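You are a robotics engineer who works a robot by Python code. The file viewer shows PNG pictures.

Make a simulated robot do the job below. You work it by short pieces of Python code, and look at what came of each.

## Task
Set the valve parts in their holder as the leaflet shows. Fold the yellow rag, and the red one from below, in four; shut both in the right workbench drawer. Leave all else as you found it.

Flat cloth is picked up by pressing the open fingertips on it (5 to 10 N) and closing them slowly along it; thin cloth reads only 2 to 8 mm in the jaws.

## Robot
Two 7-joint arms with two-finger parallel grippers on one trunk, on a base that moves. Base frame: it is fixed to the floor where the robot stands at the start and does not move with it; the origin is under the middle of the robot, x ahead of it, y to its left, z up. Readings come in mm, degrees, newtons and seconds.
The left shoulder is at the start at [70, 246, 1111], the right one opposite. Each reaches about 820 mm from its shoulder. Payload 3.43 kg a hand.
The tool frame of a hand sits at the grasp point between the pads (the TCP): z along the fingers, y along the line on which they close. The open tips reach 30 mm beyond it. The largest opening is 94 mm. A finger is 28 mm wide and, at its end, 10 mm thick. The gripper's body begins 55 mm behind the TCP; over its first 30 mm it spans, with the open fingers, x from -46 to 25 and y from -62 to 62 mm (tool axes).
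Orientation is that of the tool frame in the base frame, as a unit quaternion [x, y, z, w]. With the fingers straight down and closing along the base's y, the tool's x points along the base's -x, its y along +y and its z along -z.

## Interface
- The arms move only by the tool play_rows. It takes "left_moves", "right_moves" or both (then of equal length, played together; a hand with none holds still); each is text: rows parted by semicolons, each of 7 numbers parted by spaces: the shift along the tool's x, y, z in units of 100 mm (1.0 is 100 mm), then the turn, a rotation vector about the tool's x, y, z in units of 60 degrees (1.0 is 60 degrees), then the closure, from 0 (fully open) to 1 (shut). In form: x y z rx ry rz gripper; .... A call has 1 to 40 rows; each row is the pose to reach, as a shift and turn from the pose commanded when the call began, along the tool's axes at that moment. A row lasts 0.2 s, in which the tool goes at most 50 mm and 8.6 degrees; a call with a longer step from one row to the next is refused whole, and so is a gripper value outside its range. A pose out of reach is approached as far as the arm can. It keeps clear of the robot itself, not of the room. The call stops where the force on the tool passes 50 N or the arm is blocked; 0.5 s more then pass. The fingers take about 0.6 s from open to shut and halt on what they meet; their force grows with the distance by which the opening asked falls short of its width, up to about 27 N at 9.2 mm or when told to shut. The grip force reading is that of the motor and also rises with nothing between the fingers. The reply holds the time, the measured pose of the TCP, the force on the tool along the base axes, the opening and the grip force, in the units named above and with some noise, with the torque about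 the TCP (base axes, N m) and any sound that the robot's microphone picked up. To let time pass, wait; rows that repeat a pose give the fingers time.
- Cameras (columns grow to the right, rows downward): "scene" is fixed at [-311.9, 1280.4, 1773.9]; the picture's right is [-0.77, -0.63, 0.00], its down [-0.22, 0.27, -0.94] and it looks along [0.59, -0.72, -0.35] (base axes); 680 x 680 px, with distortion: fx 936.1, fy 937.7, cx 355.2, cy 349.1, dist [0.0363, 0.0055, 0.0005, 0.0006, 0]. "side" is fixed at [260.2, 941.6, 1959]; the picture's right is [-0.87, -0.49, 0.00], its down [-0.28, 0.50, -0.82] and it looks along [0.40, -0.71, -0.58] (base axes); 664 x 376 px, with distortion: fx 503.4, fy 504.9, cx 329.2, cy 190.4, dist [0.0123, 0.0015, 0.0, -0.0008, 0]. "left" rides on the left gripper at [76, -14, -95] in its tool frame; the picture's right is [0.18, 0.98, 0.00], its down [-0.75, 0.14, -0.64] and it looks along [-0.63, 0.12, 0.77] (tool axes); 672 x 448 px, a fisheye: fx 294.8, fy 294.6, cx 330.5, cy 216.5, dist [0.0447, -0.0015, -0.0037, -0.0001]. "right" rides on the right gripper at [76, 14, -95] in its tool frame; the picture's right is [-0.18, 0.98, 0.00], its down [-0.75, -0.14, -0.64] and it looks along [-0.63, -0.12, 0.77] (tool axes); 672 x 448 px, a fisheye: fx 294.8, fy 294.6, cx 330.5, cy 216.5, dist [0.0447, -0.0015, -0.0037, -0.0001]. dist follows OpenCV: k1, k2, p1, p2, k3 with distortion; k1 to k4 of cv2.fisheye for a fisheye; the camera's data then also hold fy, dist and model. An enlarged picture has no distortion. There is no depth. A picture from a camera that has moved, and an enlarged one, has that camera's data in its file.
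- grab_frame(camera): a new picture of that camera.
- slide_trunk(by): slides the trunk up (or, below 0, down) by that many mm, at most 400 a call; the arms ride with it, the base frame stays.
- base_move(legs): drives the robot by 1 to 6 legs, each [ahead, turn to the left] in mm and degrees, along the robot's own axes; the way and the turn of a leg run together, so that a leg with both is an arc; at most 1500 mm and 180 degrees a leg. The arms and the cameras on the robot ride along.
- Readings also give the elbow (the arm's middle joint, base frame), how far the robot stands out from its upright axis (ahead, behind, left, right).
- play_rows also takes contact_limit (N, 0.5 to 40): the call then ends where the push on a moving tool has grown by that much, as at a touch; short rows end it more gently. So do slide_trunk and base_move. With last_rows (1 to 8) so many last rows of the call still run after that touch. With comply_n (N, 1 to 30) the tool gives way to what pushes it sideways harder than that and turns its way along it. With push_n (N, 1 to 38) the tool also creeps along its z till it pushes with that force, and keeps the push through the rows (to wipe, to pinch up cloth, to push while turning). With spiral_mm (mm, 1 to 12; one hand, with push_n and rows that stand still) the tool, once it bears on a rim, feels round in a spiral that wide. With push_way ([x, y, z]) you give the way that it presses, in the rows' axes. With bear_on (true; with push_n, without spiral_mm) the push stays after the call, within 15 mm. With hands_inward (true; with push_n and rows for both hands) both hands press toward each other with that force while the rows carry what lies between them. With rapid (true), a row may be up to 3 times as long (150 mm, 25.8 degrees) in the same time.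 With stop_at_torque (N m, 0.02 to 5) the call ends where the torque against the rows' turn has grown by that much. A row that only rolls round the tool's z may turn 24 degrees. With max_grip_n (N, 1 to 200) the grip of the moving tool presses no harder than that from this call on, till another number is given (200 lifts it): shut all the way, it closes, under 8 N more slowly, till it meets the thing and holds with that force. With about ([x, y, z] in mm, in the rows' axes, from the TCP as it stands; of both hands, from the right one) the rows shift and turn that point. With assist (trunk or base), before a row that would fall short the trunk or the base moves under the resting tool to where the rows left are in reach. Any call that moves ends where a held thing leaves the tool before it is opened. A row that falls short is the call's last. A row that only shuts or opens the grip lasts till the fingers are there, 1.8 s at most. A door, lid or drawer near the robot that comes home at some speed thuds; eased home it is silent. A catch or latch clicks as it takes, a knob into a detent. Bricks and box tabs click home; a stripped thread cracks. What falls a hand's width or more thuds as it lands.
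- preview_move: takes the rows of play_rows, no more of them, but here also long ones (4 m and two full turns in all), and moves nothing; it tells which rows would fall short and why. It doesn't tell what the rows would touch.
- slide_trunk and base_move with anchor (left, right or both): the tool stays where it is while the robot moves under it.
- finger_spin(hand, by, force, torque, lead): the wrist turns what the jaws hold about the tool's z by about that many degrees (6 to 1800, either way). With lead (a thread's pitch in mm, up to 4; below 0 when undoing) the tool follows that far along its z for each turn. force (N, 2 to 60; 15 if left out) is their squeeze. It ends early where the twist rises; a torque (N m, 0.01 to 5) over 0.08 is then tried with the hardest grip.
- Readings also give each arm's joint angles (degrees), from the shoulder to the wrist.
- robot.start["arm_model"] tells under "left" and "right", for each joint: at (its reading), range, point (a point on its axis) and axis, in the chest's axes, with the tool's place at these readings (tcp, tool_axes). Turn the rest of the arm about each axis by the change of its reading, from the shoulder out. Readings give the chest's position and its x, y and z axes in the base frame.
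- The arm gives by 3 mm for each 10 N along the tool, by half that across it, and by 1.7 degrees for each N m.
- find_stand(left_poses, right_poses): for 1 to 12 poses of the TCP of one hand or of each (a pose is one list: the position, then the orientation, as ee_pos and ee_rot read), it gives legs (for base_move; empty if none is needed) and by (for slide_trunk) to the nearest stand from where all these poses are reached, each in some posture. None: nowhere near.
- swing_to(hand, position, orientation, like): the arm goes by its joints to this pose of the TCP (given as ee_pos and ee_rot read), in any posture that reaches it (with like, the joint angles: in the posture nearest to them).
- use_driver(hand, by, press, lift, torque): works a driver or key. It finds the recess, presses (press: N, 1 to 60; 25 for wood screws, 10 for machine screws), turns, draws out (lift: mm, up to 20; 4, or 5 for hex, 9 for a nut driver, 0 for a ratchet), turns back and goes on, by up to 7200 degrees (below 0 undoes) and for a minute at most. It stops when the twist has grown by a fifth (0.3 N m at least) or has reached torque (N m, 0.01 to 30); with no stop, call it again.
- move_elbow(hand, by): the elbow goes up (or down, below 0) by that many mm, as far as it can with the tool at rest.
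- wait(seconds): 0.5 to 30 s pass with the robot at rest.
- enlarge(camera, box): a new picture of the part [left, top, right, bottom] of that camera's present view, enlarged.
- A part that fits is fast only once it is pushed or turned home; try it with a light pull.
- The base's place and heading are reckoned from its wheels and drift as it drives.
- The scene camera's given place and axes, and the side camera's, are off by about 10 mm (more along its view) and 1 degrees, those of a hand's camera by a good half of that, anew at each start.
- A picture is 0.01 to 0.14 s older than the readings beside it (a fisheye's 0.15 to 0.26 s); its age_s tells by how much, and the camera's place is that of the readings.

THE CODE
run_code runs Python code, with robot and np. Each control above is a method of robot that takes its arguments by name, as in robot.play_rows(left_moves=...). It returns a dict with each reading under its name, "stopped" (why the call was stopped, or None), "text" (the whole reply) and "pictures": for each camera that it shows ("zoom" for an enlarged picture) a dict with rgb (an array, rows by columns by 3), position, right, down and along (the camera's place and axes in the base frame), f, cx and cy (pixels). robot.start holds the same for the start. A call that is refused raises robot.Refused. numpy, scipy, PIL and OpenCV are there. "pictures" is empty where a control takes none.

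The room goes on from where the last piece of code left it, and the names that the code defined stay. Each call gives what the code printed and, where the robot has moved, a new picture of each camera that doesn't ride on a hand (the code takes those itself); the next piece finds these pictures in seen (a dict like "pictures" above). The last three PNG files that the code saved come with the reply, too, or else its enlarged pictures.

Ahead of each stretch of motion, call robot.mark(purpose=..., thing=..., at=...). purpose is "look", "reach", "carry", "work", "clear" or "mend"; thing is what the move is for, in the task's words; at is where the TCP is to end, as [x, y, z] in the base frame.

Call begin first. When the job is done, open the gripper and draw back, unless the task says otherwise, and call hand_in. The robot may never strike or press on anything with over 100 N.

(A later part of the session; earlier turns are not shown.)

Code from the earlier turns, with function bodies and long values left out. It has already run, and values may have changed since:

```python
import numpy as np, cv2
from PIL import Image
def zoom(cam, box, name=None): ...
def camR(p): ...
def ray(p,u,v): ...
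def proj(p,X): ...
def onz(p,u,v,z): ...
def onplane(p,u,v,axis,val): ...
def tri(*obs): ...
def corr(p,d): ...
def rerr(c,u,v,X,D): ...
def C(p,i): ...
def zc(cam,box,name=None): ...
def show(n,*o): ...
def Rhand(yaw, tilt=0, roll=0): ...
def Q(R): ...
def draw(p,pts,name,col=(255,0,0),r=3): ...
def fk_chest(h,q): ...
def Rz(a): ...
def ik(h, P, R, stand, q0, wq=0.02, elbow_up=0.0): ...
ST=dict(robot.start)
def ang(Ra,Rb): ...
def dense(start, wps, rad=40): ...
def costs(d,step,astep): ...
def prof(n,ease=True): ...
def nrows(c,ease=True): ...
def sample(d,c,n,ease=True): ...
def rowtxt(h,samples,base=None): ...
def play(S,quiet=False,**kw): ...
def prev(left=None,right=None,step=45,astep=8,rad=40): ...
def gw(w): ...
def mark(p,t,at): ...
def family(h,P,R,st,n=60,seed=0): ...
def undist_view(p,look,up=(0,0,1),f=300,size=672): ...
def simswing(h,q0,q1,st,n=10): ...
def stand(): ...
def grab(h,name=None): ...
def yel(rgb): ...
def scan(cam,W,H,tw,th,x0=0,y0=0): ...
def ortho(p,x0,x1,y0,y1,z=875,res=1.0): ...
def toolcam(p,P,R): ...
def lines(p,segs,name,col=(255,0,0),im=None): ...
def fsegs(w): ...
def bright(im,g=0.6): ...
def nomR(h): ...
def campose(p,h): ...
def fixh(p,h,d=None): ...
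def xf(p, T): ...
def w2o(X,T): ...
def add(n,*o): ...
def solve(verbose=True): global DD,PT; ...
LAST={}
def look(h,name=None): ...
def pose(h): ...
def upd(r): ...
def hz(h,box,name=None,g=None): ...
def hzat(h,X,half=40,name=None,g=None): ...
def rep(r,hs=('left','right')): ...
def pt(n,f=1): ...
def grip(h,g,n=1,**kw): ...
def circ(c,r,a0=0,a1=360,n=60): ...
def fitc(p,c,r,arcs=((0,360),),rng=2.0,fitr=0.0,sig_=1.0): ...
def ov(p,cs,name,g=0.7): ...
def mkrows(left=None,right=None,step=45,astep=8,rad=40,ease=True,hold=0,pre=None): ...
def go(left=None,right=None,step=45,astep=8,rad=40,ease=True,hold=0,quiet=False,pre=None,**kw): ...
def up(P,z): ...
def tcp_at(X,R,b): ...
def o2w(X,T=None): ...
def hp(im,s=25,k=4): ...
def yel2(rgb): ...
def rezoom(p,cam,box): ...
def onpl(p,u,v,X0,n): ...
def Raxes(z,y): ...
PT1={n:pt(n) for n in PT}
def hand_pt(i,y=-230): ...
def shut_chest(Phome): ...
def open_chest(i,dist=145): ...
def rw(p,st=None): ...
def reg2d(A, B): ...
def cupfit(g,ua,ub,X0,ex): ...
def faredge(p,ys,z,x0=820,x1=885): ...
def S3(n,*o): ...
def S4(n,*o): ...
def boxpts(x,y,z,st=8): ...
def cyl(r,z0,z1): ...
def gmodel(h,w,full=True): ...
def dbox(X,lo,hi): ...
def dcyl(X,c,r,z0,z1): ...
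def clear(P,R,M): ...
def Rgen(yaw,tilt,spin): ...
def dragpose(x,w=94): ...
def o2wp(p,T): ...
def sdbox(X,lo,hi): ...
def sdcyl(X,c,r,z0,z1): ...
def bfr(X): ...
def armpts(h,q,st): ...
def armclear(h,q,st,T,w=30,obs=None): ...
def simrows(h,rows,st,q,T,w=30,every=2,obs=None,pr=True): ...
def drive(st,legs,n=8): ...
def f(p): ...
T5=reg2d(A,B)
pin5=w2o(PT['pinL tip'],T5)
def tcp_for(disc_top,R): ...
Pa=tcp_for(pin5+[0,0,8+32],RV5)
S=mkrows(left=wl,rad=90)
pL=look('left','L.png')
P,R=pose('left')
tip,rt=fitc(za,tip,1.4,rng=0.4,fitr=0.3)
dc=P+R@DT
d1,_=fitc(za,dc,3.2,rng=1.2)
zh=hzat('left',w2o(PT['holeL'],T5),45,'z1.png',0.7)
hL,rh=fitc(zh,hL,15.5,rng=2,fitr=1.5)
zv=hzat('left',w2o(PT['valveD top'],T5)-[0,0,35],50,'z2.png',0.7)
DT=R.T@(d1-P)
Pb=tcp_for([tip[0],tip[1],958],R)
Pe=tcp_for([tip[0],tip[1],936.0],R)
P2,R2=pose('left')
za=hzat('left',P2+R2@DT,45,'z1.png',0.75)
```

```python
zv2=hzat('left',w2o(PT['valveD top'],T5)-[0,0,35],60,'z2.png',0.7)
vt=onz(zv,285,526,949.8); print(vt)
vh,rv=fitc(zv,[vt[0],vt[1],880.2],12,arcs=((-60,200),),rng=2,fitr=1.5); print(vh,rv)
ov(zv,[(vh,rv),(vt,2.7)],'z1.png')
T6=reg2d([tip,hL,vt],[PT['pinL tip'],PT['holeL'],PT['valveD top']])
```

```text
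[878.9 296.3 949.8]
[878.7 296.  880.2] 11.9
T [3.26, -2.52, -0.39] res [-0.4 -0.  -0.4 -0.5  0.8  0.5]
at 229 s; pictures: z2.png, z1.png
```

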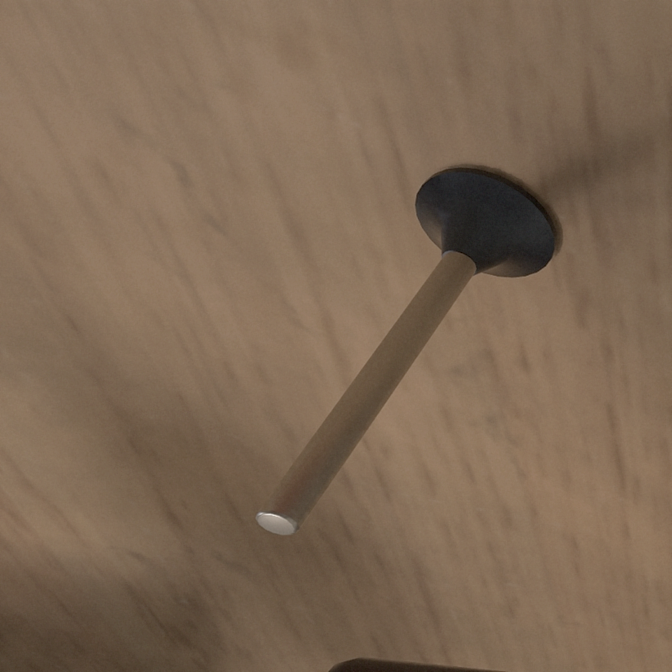

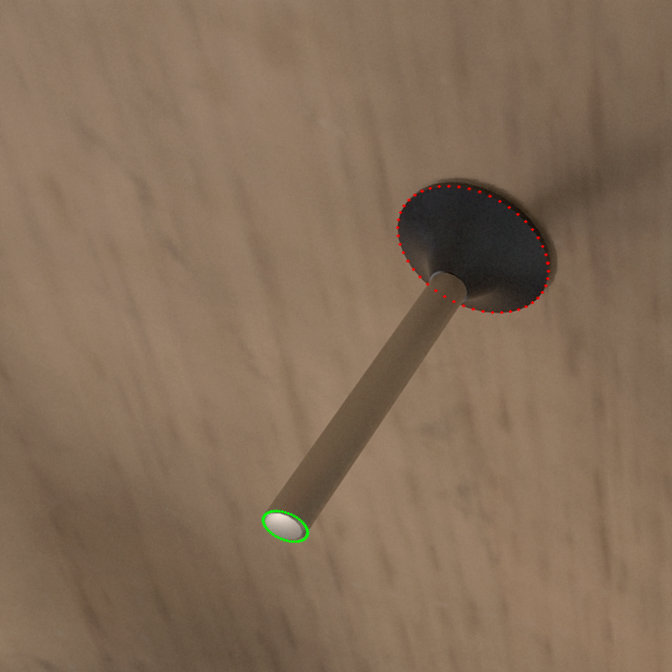

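```python
P,R=pose('left')
Vd=np.array([878.6,296.2,949.8])
Pg=np.array([Vd[0],Vd[1],935.])-R[:,2]*12
mark('clear','valve parts: second yellow retainer',up(P,1005))
r=grip('left',gw(32),quiet=True)
mark('reach','valve parts: dark exhaust valve',Pg)
r=go(left=[(up(P,1008),R,gw(32),25),(up(Pg,1008),R,gw(26),35),(Pg,R,gw(26),18)],rad=26)
za=hzat('left',[Vd[0],Vd[1],915],70,'z1.png',0.75)
zsc=zc('scene',[80,440,230,540],'z2.png')
```

```text
t 232.0 stopped: None
  left [878.7, 296.86, 947.78] z [-0.004, -0.087, -0.996] w 25.5 gf 0.0 F [0.2, -0.2, 0.0] M [0.03, 0.01, -0.01] elb [616.0, 519.0, 1102.0] q [ 124.  136.   62.  118.  -70. -116.   -9.]
  | left joints allow a turn about the tool's z of: [170.0, -190.0]
  chest [272.4, 192.2, 1219.3]
at 232 s; pictures: scene, side, z1.png, z2.png
```

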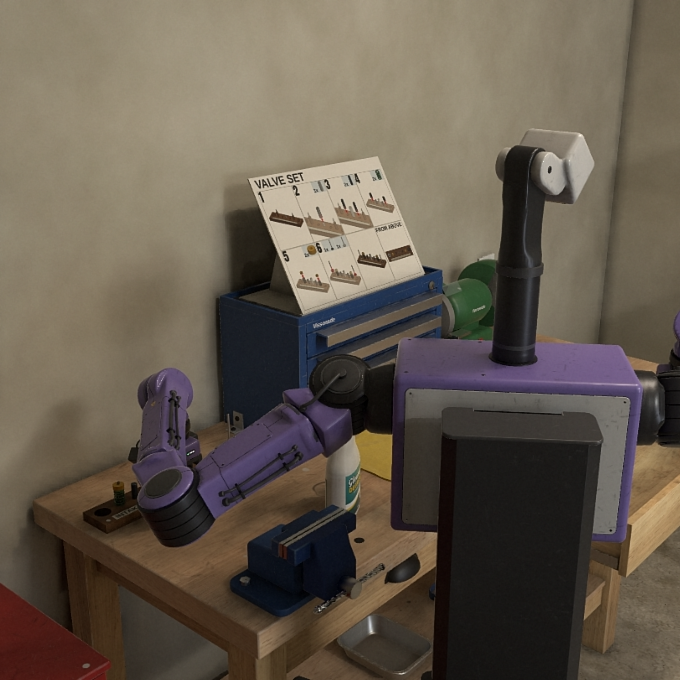

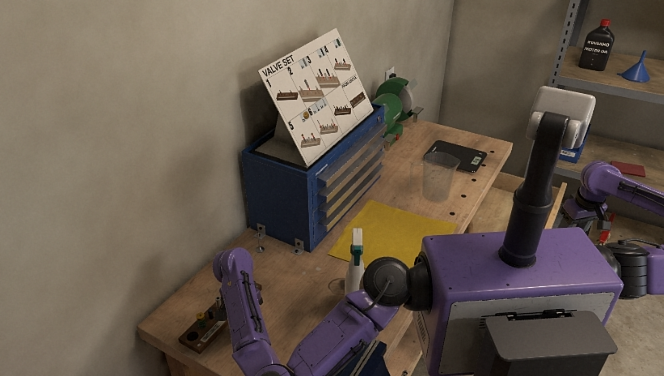

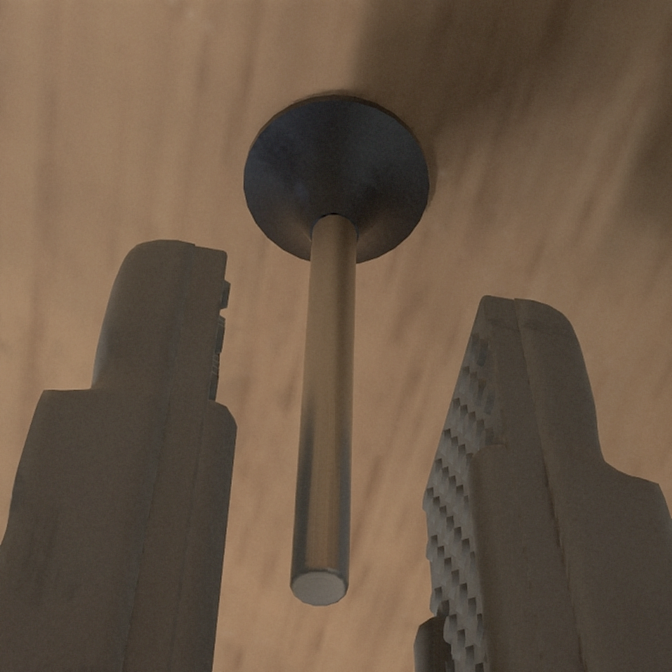

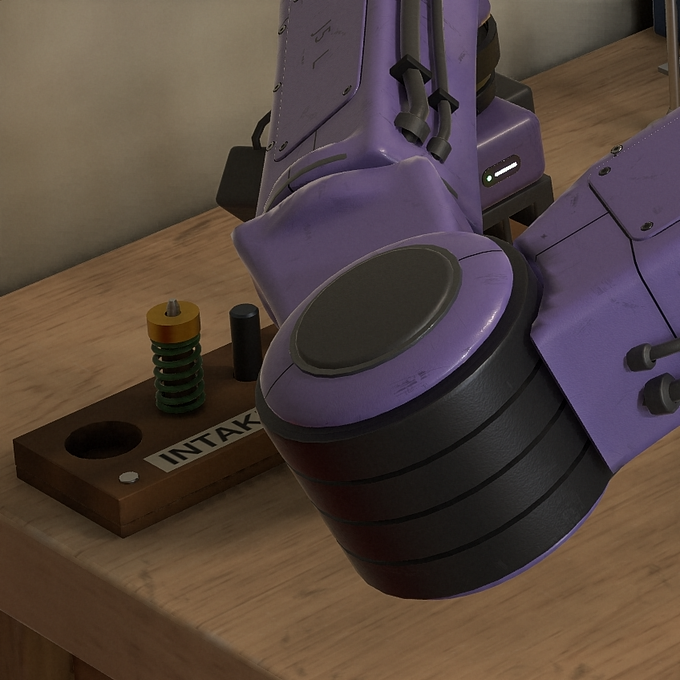

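```python
P,R=pose('left')
vt=onz(za,320,588,949.8); vh,rv=fitc(za,onz(za,336,181,880.2),11.9,arcs=((-70,250),),rng=1.2,fitr=0.5)
print(vt,vh,rv,'tool',R.T@(vt-P),R.T@(vh-P))
if abs((R.T@(vt-P))[1])<1.2:
    r=grip('left',1.0,max_grip_n=15)
    zb=hzat('left',[Vd[0],Vd[1],915],70,'z1.png',0.75)
    P,R=pose('left')
    vh2,rv2=fitc(zb,vh,rv,arcs=((-50,230),),rng=2); print(vh2, R.T@(vh2-P))
```

```text
[877.8 295.3 949.8] [877.7 295.5 880.2] 11.95 tool [-1.8 -0.9 -1.9] [ 4.5 -0.8 67.4]
t 233.6 stopped: None
  left [878.81, 296.96, 947.08] z [-0.004, -0.087, -0.996] w 4.5 gf 16.6 F [0.3, -0.3, -0.4] M [0.04, 0.03, -0.01] elb [616.0, 518.0, 1102.0] q [ 124.  136.   61.  117.  -70. -116.   -9.]
  | left joints allow a turn about the tool's z of: [170.0, -190.0]
  chest [272.4, 192.2, 1219.3]
[878.7 295.6 880.2] [ 4.5  0.  66.7]
at 234 s; pictures: scene, side, z1.png
```

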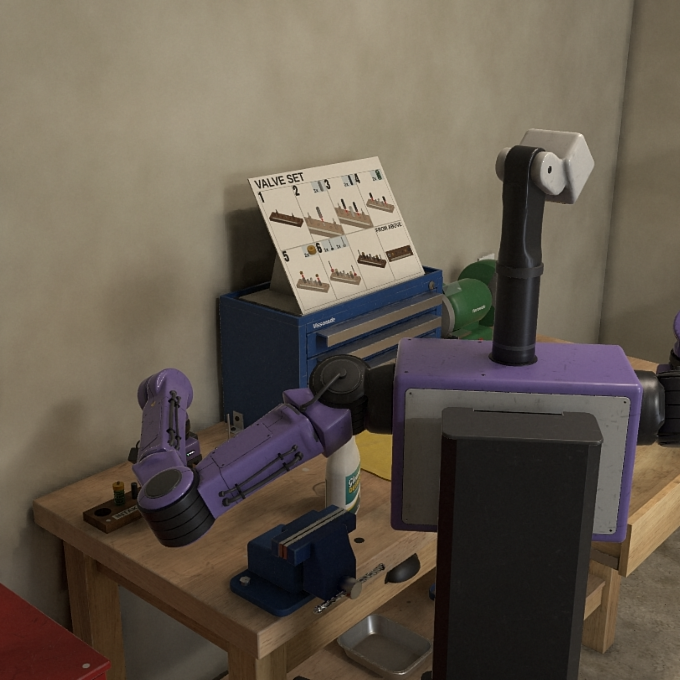

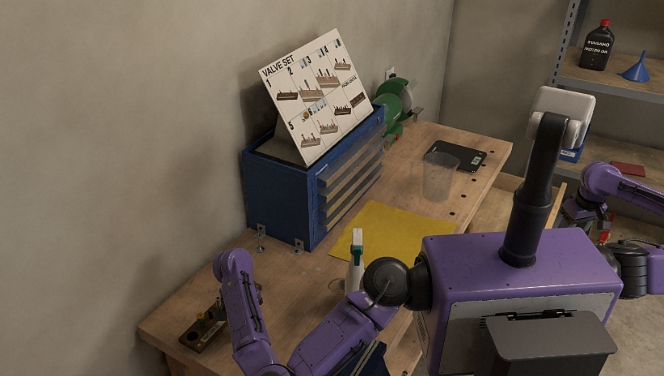

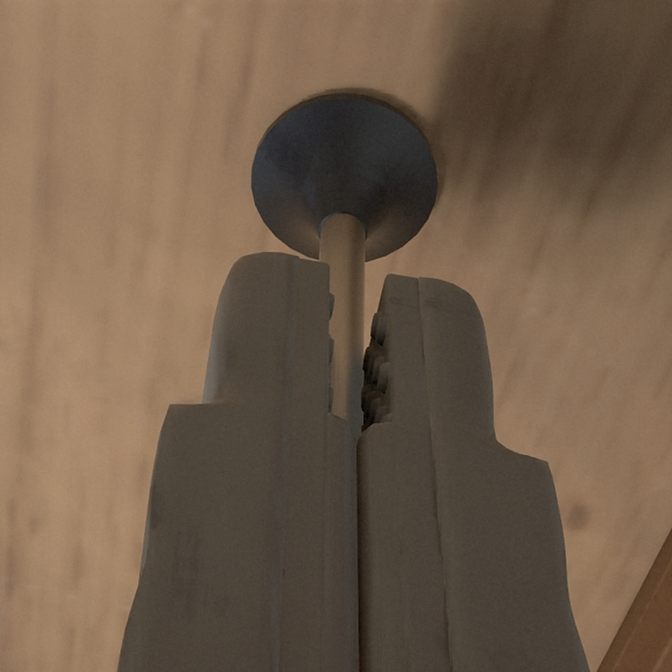

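```python
P,R=pose('left'); HD=R.T@(vh2-P)   # head rim (2 mm above its face)
hR=w2o(PT['holeR'],T6); print(hR)
def tv(X): return np.array(X,float)-R@HD
wl=[(up(P,P[2]+50),R,1.0,25),(tv([945,172,930]),R,1.0,35),(tv([hR[0],hR[1],925]),R,1.0,25),(tv([hR[0],hR[1],912]),R,1.0,12)]
S=mkrows(left=wl,rad=30); qq,m=simrows('left',S['left'],stand(),np.array(ST['left_joint angles']),T6,every=4)
mark('carry','valve parts: dark exhaust valve',tv([hR[0],hR[1],886]))
r=play(S)
za=hzat('left',[hR[0],hR[1],905],50,'z1.png',0.7)
zsc=zc('scene',[150,430,230,510],'z2.png')
```

```text
[984.3 173.7 896.4]
0 [879.0, 297.0, 956.0] e 0.0 elb [618.0, 520.0, 1106.0] q [123, 135, 63, 118, -68, -117, -8] (69, 'vise')
4 [913.0, 233.0, 997.0] e 0.0 elb [688.0, 495.0, 1145.0] q [123, 118, 63, 112, -61, -116, 0] (98, 'vise')
8 [981.0, 175.0, 990.0] e 0.0 elb [754.0, 438.0, 1194.0] q [125, 98, 53, 93, -60, -101, -8] (115, 'wall')
10 [984.0, 175.0, 979.0] e 0.0 elb [756.0, 435.0, 1196.0] q [125, 97, 51, 91, -61, -98, -10] (111, 'wall')
t 236.2 stopped: None
  left [984.69, 175.26, 979.58] z [-0.004, -0.087, -0.996] w 4.5 gf 16.7 F [0.0, 0.1, -0.3] M [0.0, 0.0, -0.01] elb [756.0, 435.0, 1197.0] q [125.  97.  51.  91. -61. -98. -10.]
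  | left joints allow a turn about the tool's z of: [160.0, -180.0]
  chest [272.5, 192.2, 1220.1]
at 236 s; pictures: scene, side, z1.png, z2.png
```

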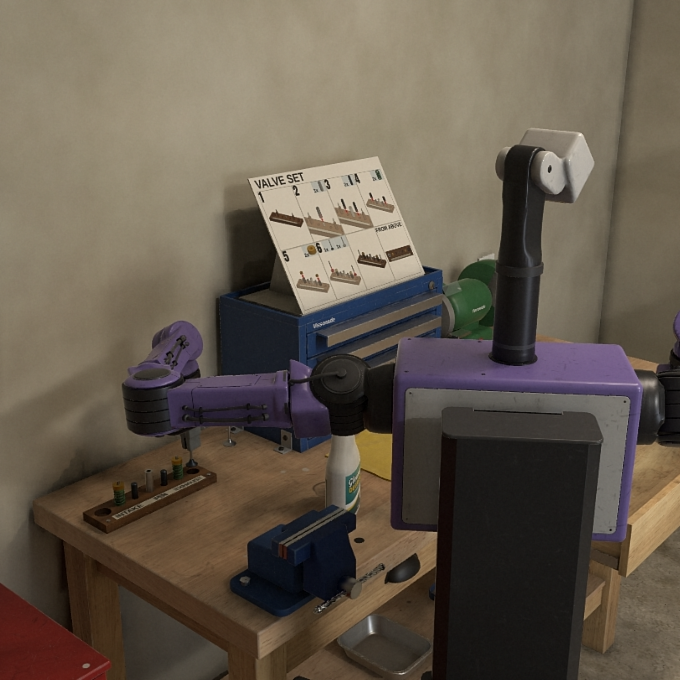

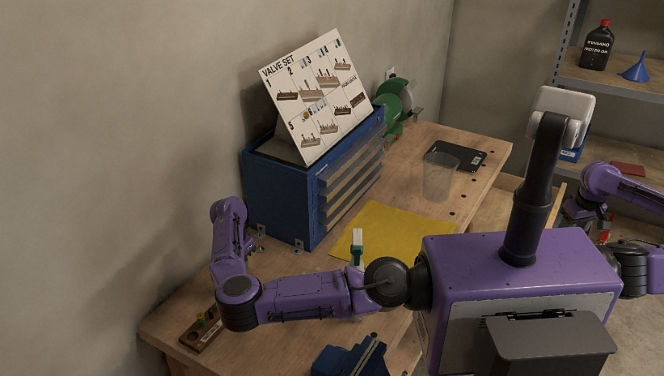

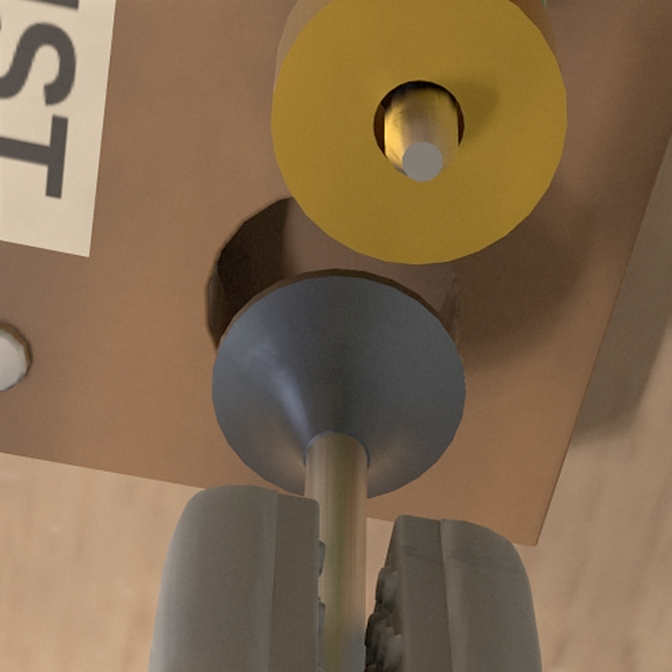

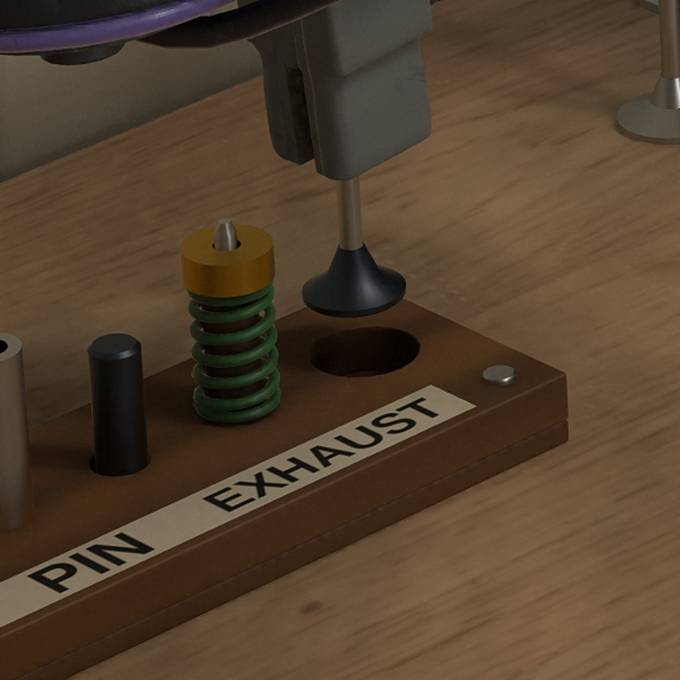

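```python
P,R=pose('left'); hd=P+R@HD
hd2,r2=fitc(za,hd,11.95,arcs=((-55,10),(170,235)),rng=1.5); print('head',np.round(hd,2),np.round(hd2,2))
tR=onz(za,422.5,161,943.6); print('pinR',tR,'-> hole',tR+(w2o(PT['holeR'],T6)-w2o(PT['pinR tip'],T6)))
hh,rh=fitc(za,[hR[0],hR[1],896.2],13.2,arcs=((115,200),(-15,25)),rng=1.5,fitr=0.8); print(hh,rh)
ov(za,[(hh,rh),(hd2,11.95)],'z1.png')
# scene camera: offsets between head and pocket
a=o2w(hd2,T6); b=o2w(hh,T6)
print(proj(zsc,a),proj(zsc,b))
ov(zsc,[(a,11.95),(b,rh)],'z2.png')
```

```text
head [984.6 173.9 912.7] [984.5 173.9 912.7]
pinR [984.5 211.  943.6] -> hole [983.2 173.7 896.2]
[983.5 173.3 896.2] 12.5
[359.1 288.8] [367.5 352.4]
at 236 s; pictures: z1.png, z2.png
```

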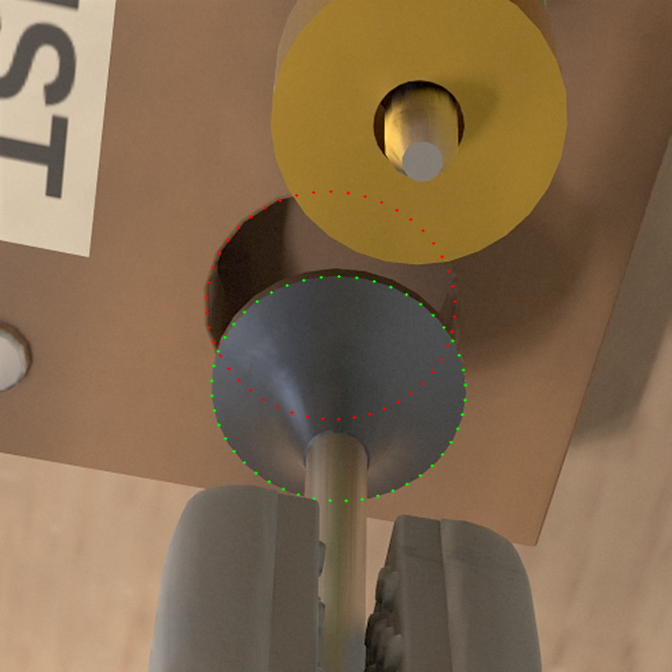

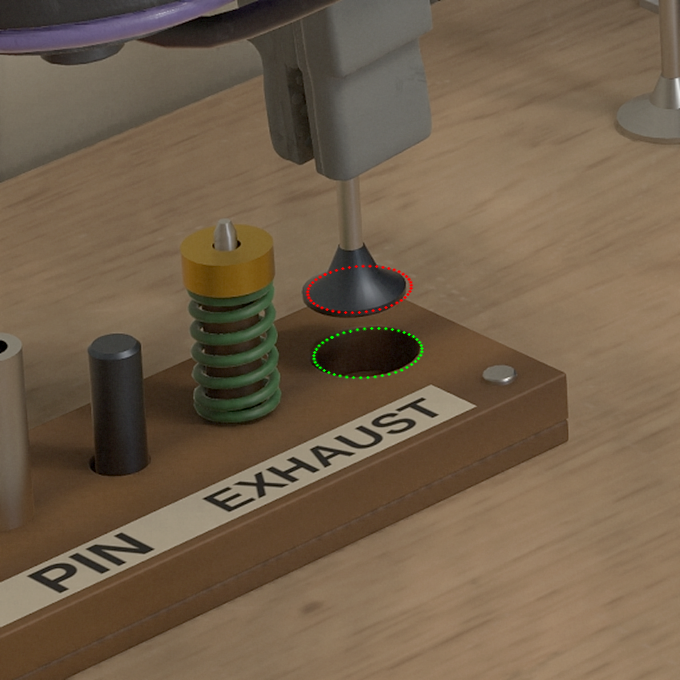

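```python
zs=zc('scene',[180,455,206,481],'z2.png')
im=np.log(zs['rgb'].astype(float)+8)
Image.fromarray(bright(zs['rgb'],0.55)).save('z2.png')
print(proj(zs,a),proj(zs,b), np.linalg.norm(proj(zs,a+np.array(zs['right']))-proj(zs,a)), zs['right'])
```

```text
[328.9 277.2] [344.2 391.9] 7.7144286528249095 [-0.8 -0.6  0. ]
at 236 s; pictures: z2.png
```

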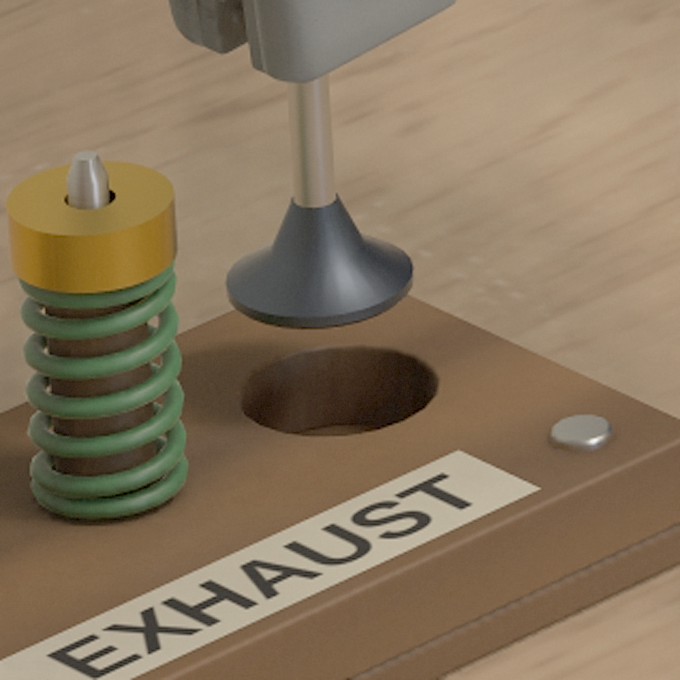

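```python
P,R=pose('left')
d=np.array([-1.2,-1.1,0])
r=go(left=[(P+d+[0,0,-8],R,1.0,5),(P+d+[0,0,-28.5],R,1.0,3.5)],rad=3,contact_limit=3.5)
P2,R2=pose('left'); print('head',P2+R2@HD)
za=hzat('left',[hR[0],hR[1],895],50,'z1.png',0.7)
zs=zc('scene',[170,440,220,490]); Image.fromarray(bright(zs['rgb'],0.6)).save('z2.png')
vS=w2o(PT['valveS top'],T6); print(vS, proj(LAST['left'],vS))
```

```text
t 239.2 stopped: stopped in row 10 (left hand): the force on the tool changed by as much as was asked; the commanded pose now lies on the row's line, as far along as the tool got
  left [983.19, 174.47, 953.17] z [-0.003, -0.087, -0.996] w 4.5 gf 17.2 F [0.1, -0.2, 0.5] M [0.02, -0.02, 0.0] elb [757.0, 433.0, 1198.0] q [123.  96.  48.  90. -63. -92. -13.]
  | left joints allow a turn about the tool's z of: [160.0, -180.0]
  | stopped in row 10 (left hand): the force on the tool changed by as much as was asked; the commanded pose now lies on the row's line, as far along as the tool got
  chest [272.3, 192.2, 1220.0]
head [983.1 173.1 886.3]
[1044.1   18.   951.4] [364.3 353.4]
at 239 s; pictures: scene, side, z1.png, z2.png
```

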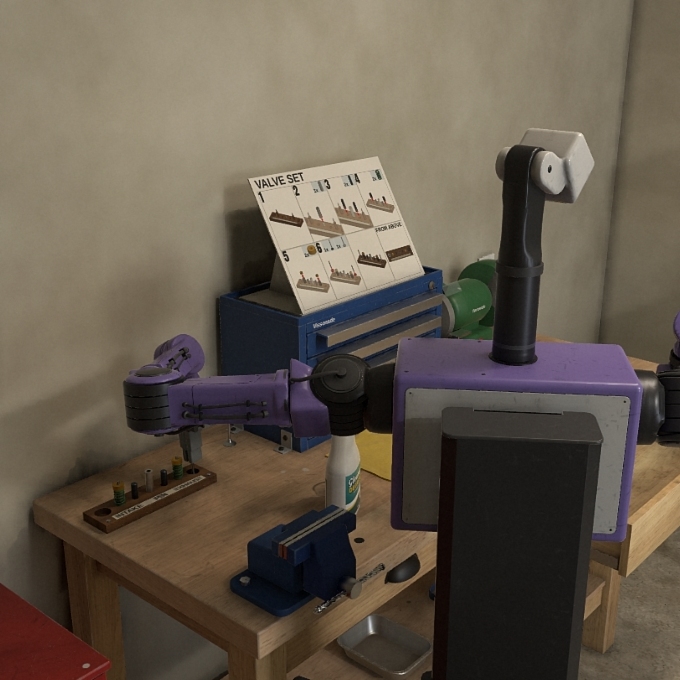

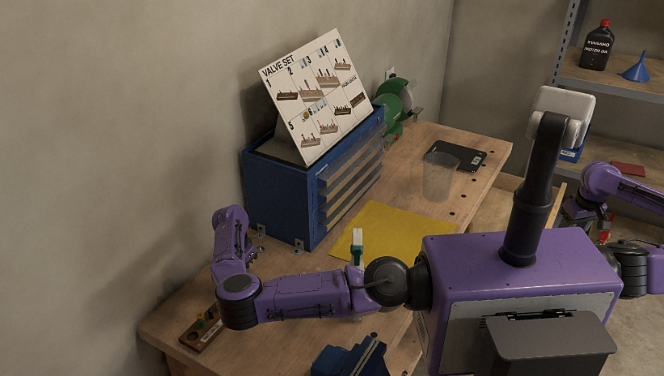

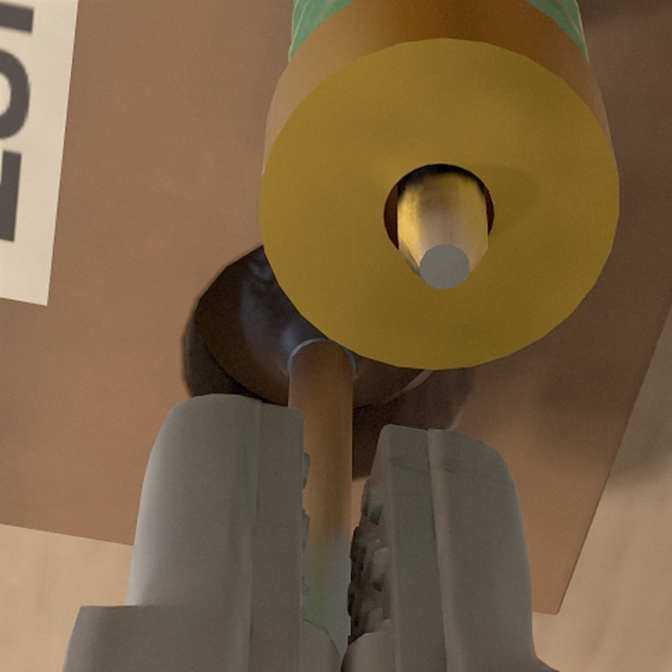

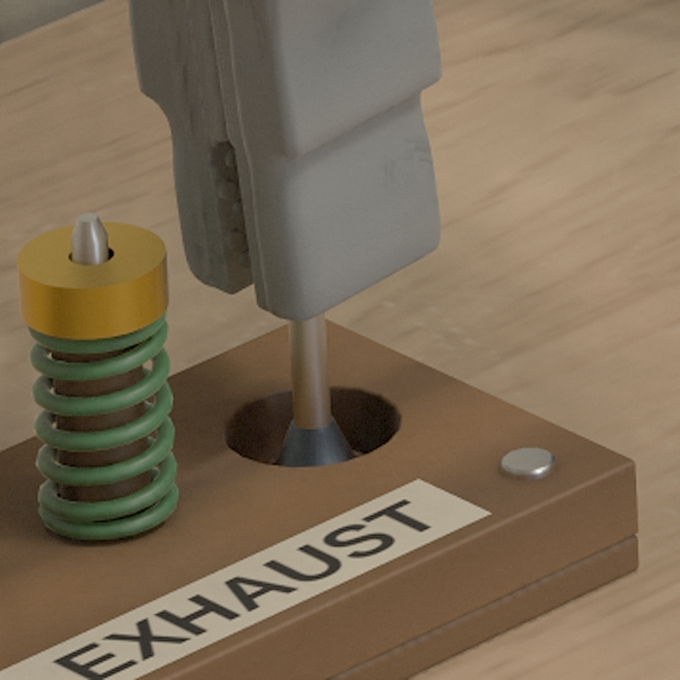

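```python
P,R=pose('left'); RS=Rhand(-91,10)
PgS=np.array([vS[0],vS[1],936.])-RS[:,2]*12
PaS=PgS-RS[:,2]*48
wl=[(up(P,1010),R,gw(26),25),(PaS-RS[:,2]*18,RS,gw(26),38),(PaS,RS,gw(26),18)]
S=mkrows(left=wl,rad=24,pre=(gw(26),2)); qq,m=simrows('left',S['left']+[(PgS,RS,0)],stand(),np.array(ST['left_joint angles']),T6,every=3)
if m>20:
    mark('reach','valve parts: silver intake valve',PgS)
    r=play(S)
    za=hzat('left',[vS[0],vS[1],915],55,'z1.png',0.75)
    zs=zc('scene',[80,400,260,540],'z2.png')
```

```text
0 [983.0, 174.0, 953.0] e 0.0 elb [757.0, 433.0, 1197.0] q [123, 96, 48, 91, -63, -92, -12] (112, 'wall')
3 [983.0, 174.0, 980.0] e 0.0 elb [755.0, 435.0, 1196.0] q [125, 97, 51, 92, -61, -98, -9] (112, 'wall')
6 [1007.0, 118.0, 1011.0] e 0.0 elb [783.0, 387.0, 1232.0] q [122, 84, 51, 82, -53, -94, -11] (89, 'wall')
9 [1042.0, 37.0, 1010.0] e 0.0 elb [804.0, 298.0, 1254.0] q [111, 65, 54, 62, -43, -85, -19] (55, 'wall')
12 [1044.0, 20.0, 948.0] e 0.0 elb [806.0, 268.0, 1233.0] q [100, 60, 54, 56, -41, -76, -26] (44, 'toolchest')
t 242.2 stopped: None
  left [1044.63, 28.29, 995.26] z [-0.002, -0.174, -0.985] w 26.5 gf 0.1 F [0.0, -0.4, -1.0] M [0.02, -0.01, 0.01] elb [804.0, 284.0, 1255.0] q [110.  62.  49.  60. -40. -81. -23.]
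  | left joints allow a turn about the tool's z of: [150.0, -230.0]
  chest [272.5, 192.1, 1220.1]
at 242 s; pictures: scene, side, z1.png, z2.png
```

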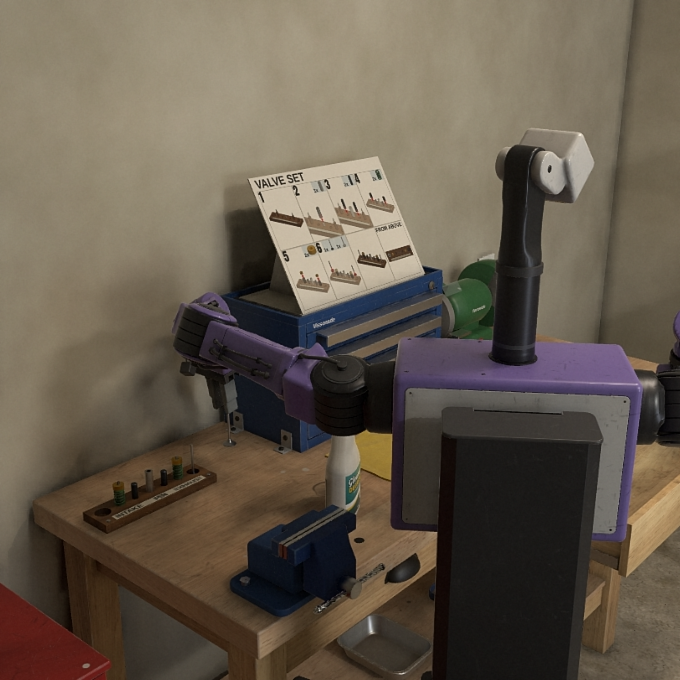

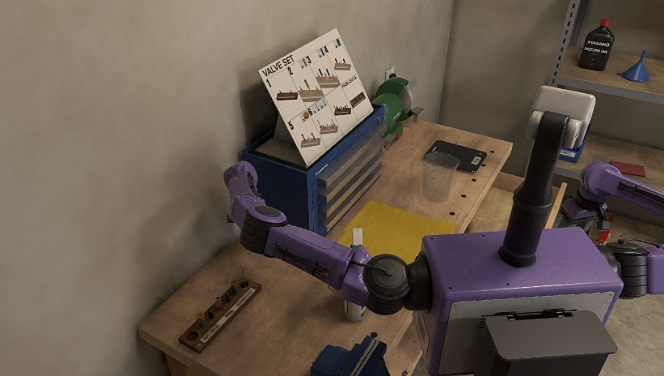

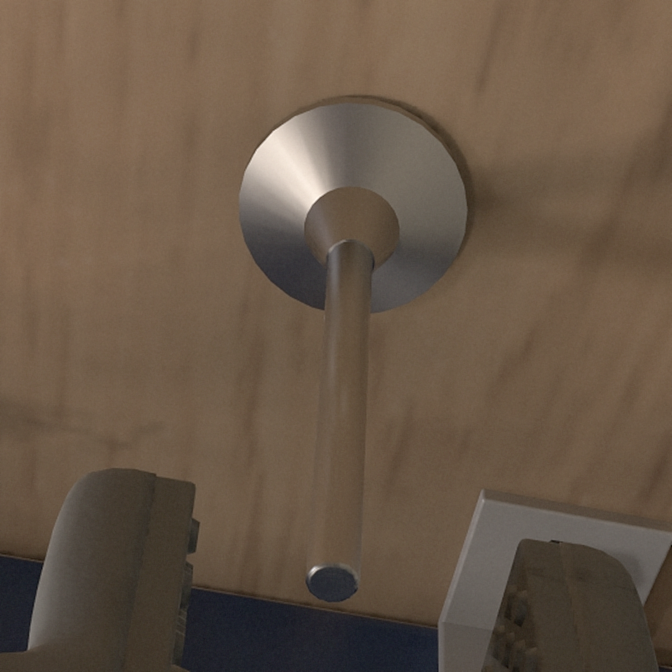

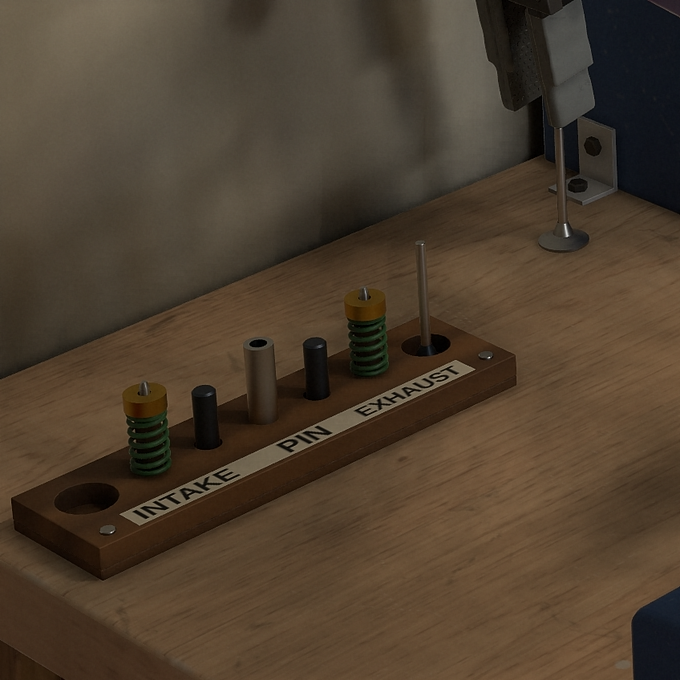

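```python
P,R=pose('left')
vt=onz(za,332,582,951.4); vh,rv=fitc(za,onz(za,353,208,880.2),14.5,arcs=((-70,250),),rng=1.2,fitr=0.8)
print(vt,vh,rv)
c=(vt+vh)/2
PgS=np.array([c[0],c[1],936.])-R[:,2]*12
r=go(left=[(PgS,R,gw(24))],step=18,quiet=True)
za=hzat('left',[c[0],c[1],915],70,'z1.png',0.75)
P,R=pose('left')
vh,rv=fitc(za,vh,rv,arcs=((-60,240),),rng=1.5); print(vh,R.T@(vh-P))
if abs((R.T@(vh-P))[1])<1.3:
    r=grip('left',1.0,max_grip_n=15)
    zb=hzat('left',[c[0],c[1],915],70,'z2.png',0.75)
    P,R=pose('left')
    vh2,rv2=fitc(zb,vh,rv,arcs=((-40,220),),rng=2); HD=R.T@(vh2-P); print(vh2,HD)
    ov(zb,[(vh2,rv)],'z2.png')
```

```text
[1044.9   17.2  951.4] [1045.2   15.4  880.2] 14.4
[1044.8   15.4  880.2] [ 9.3 -0.4 66.6]
t 245.1 stopped: None
  left [1045.02, 18.03, 946.99] z [-0.002, -0.174, -0.985] w 4.7 gf 16.2 F [0.1, -0.1, -0.8] M [0.0, 0.02, -0.01] elb [806.0, 262.0, 1238.0] q [103.  58.  49.  55. -38. -74. -28.]
  | left joints allow a turn about the tool's z of: [150.0, -230.0]
  chest [272.4, 192.2, 1220.1]
[1045.    14.5  880.2] [ 8.1 -0.  66.4]
at 245 s; pictures: scene, side, z1.png, z2.png
```

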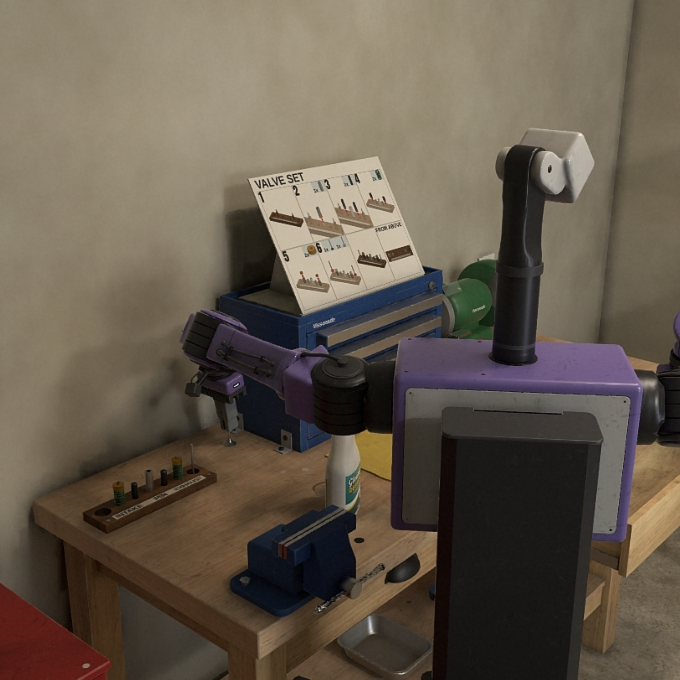

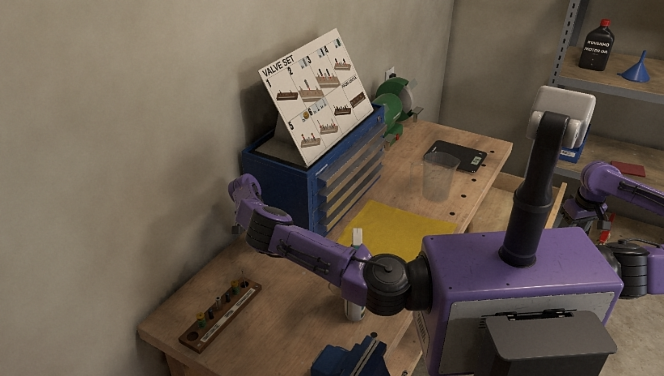

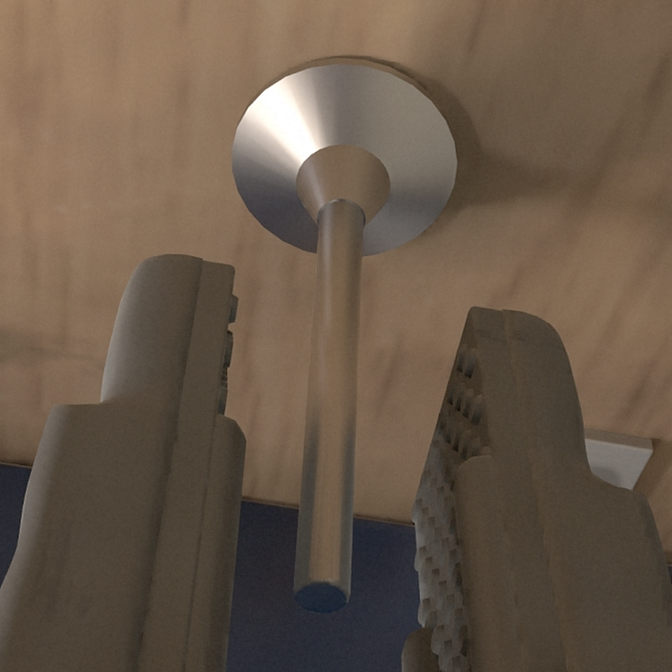

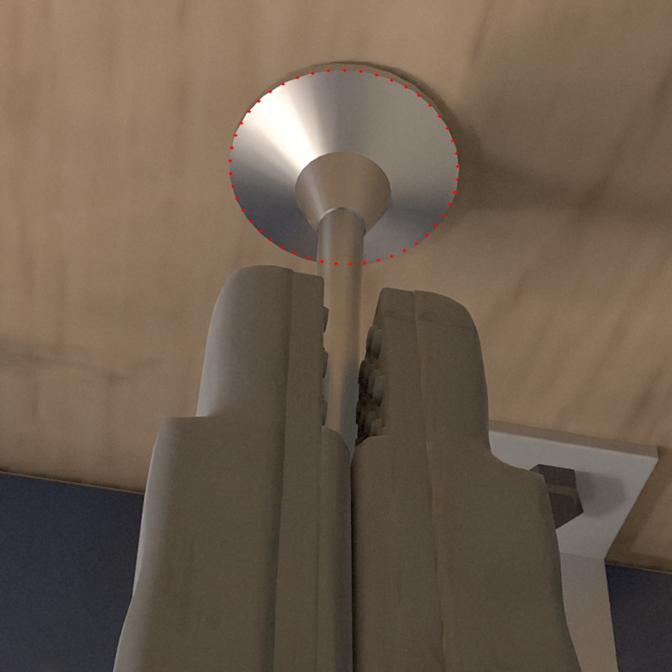

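```python
P,R=pose('left')
wl=[(tv([1040,35,975]),R,1.0,30),(tv([hL[0]+2,hL[1]+4,975]),R,1.0,45),(tv([hL[0],hL[1],912]),R,1.0,18)]
S=mkrows(left=wl,rad=26); qq,m=simrows('left',S['left'],stand(),np.array(ST['left_joint angles']),T6,every=4)
print([np.round(p+Rr@HD).tolist() for p,Rr,g in S['left']])
mark('carry','valve parts: silver intake valve',tv([hL[0],hL[1],886]))
r=play(S)
za=hzat('left',[hL[0],hL[1],905],50,'z1.png',0.7)
zs=zc('scene',[88,487,122,521]); Image.fromarray(bright(zs['rgb'],0.55)).save('z2.png')
```

```text
0 [1044.0, 20.0, 958.0] e 0.0 elb [806.0, 268.0, 1243.0] q [105, 59, 49, 57, -38, -75, -26] (45, 'toolchest')
4 [1035.0, 76.0, 1042.0] e 0.0 elb [796.0, 341.0, 1261.0] q [123, 73, 48, 70, -44, -91, -16] (62, 'wall')
8 [1011.0, 247.0, 1042.0] e 0.0 elb [733.0, 459.0, 1173.0] q [131, 106, 62, 86, -55, -116, -13] (84, 'wall')
12 [991.0, 388.0, 1033.0] e 0.0 elb [677.0, 498.0, 1133.0] q [129, 122, 76, 86, -55, -131, -22] (90, 'vise')
16 [989.0, 389.0, 979.0] e 0.0 elb [667.0, 495.0, 1109.0] q [134, 126, 68, 85, -64, -123, -29] (70, 'vise')
[[1044.0, 17.0, 891.0], [1043.0, 22.0, 914.0], [1042.0, 28.0, 942.0], [1040.0, 39.0, 968.0], [1035.0, 72.0, 975.0], [1029.0, 115.0, 975.0], [1023.0, 158.0, 975.0], [1017.0, 201.0, 975.0], [1011.0, 244.0, 975.0], [1005.0, 287.0, 975.0], [999.0, 330.0, 975.0], [994.0, 365.0, 975.0], [991.0, 384.0, 966.0], [990.0, 388.0, 950.0], [990.0, 387.0, 932.0], [989.0, 386.0, 919.0], [989.0, 385.0, 912.0]]
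t 249.0 stopped: None
  left [987.86, 389.23, 978.3] z [-0.002, -0.174, -0.985] w 4.8 gf 16.8 F [0.1, 0.3, -0.8] M [-0.07, 0.01, 0.01] elb [667.0, 492.0, 1103.0] q [ 136.  127.   68.   85.  -64. -125.  -29.]
  | left joints allow a turn about the tool's z of: [160.0, -210.0]
  chest [272.6, 192.2, 1219.8]
at 249 s; pictures: scene, side, z1.png, z2.png
```

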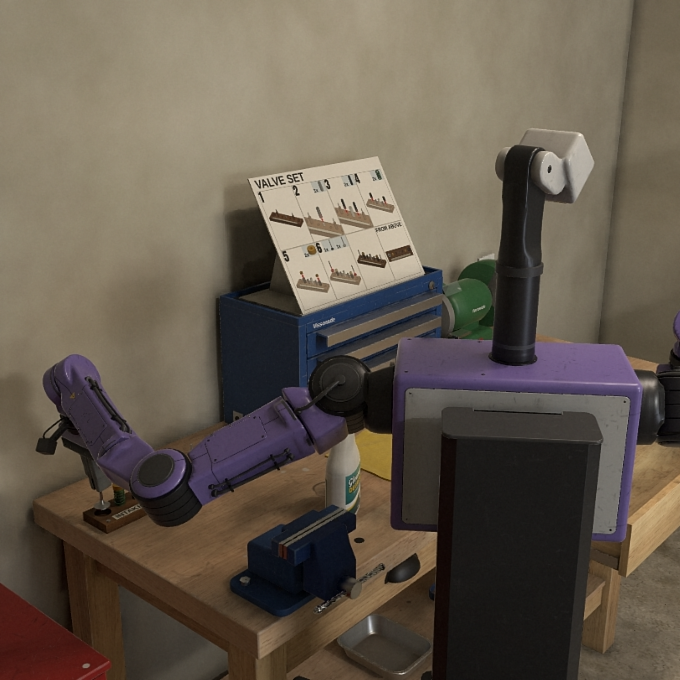

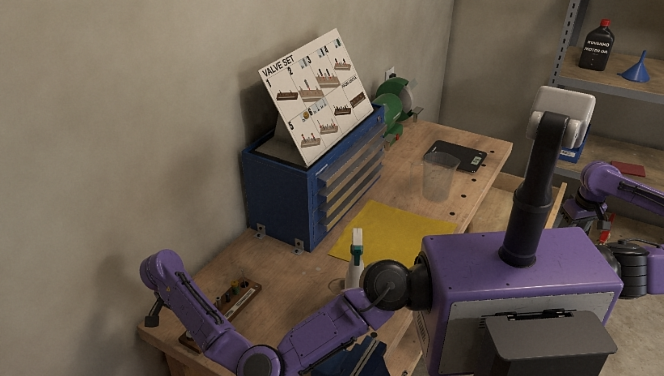

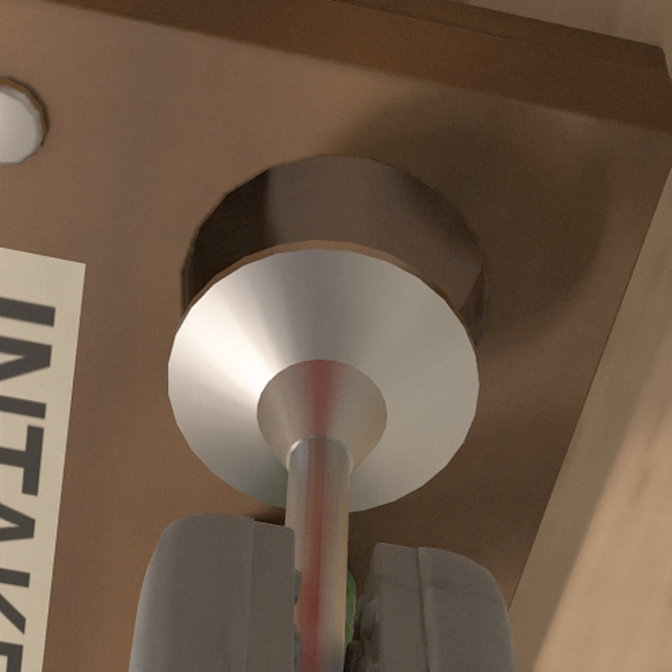

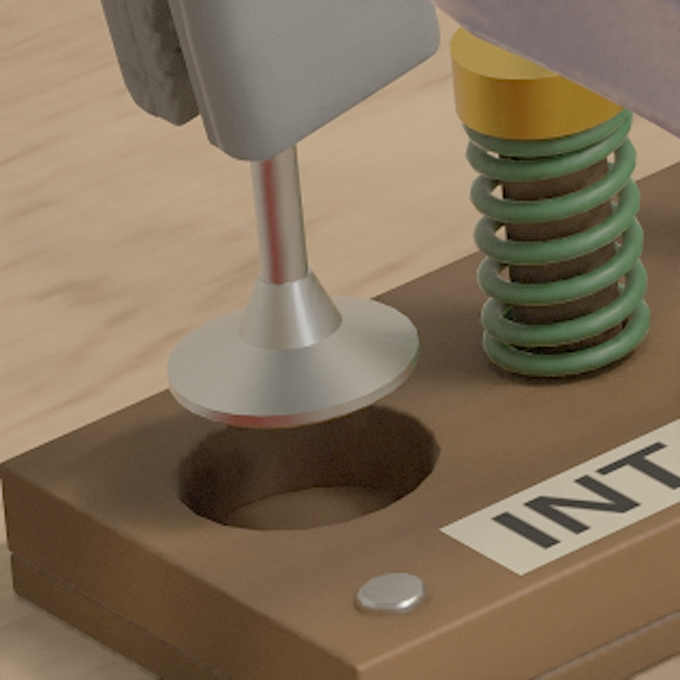

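```python
P,R=pose('left'); hd=P+R@HD
hd2,r2=fitc(za,hd,14.4,arcs=((-55,10),(170,235)),rng=1.5); print('head',np.round(hd,2),np.round(hd2,2))
hh,rh=fitc(za,[hL[0],hL[1],896.2],15.2,arcs=((-10,185),),rng=1.5,fitr=0.4); print(np.round(hh,2),rh)
a=o2w(hd2,T6); b=o2w(hh,T6)
ua,ub=proj(zs,a),proj(zs,b); k=np.linalg.norm(proj(zs,a+np.array(zs['right']))-proj(zs,a))
print(ua,ub,k,'extra to the right (mm):',(((167+420)/2-ua[0])-((177+441)/2-ub[0]))/k, zs['right'])
```

```text
head [987.8 385.7 911.5] [987.8 385.5 911.5]
[988.6 386.  896.2] 14.7
[304.5 354.4] [307.9 467.2] 8.40033576659198 extra to the right (mm): -1.4365679265909874 [-0.8 -0.6  0. ]
at 249 s; pictures: none, as the robot has not moved
```

```python
ov(za,[(hh,rh),(hd2,14.4),(hL,15.2)],'z1.png')
ov(zs,[(a,14.4),(b,15.2)],'z2.png',0.55)
print(zs['f'],za['f'])
```

```text
14371.4 1810.0
at 249 s; pictures: z1.png, z2.png
```

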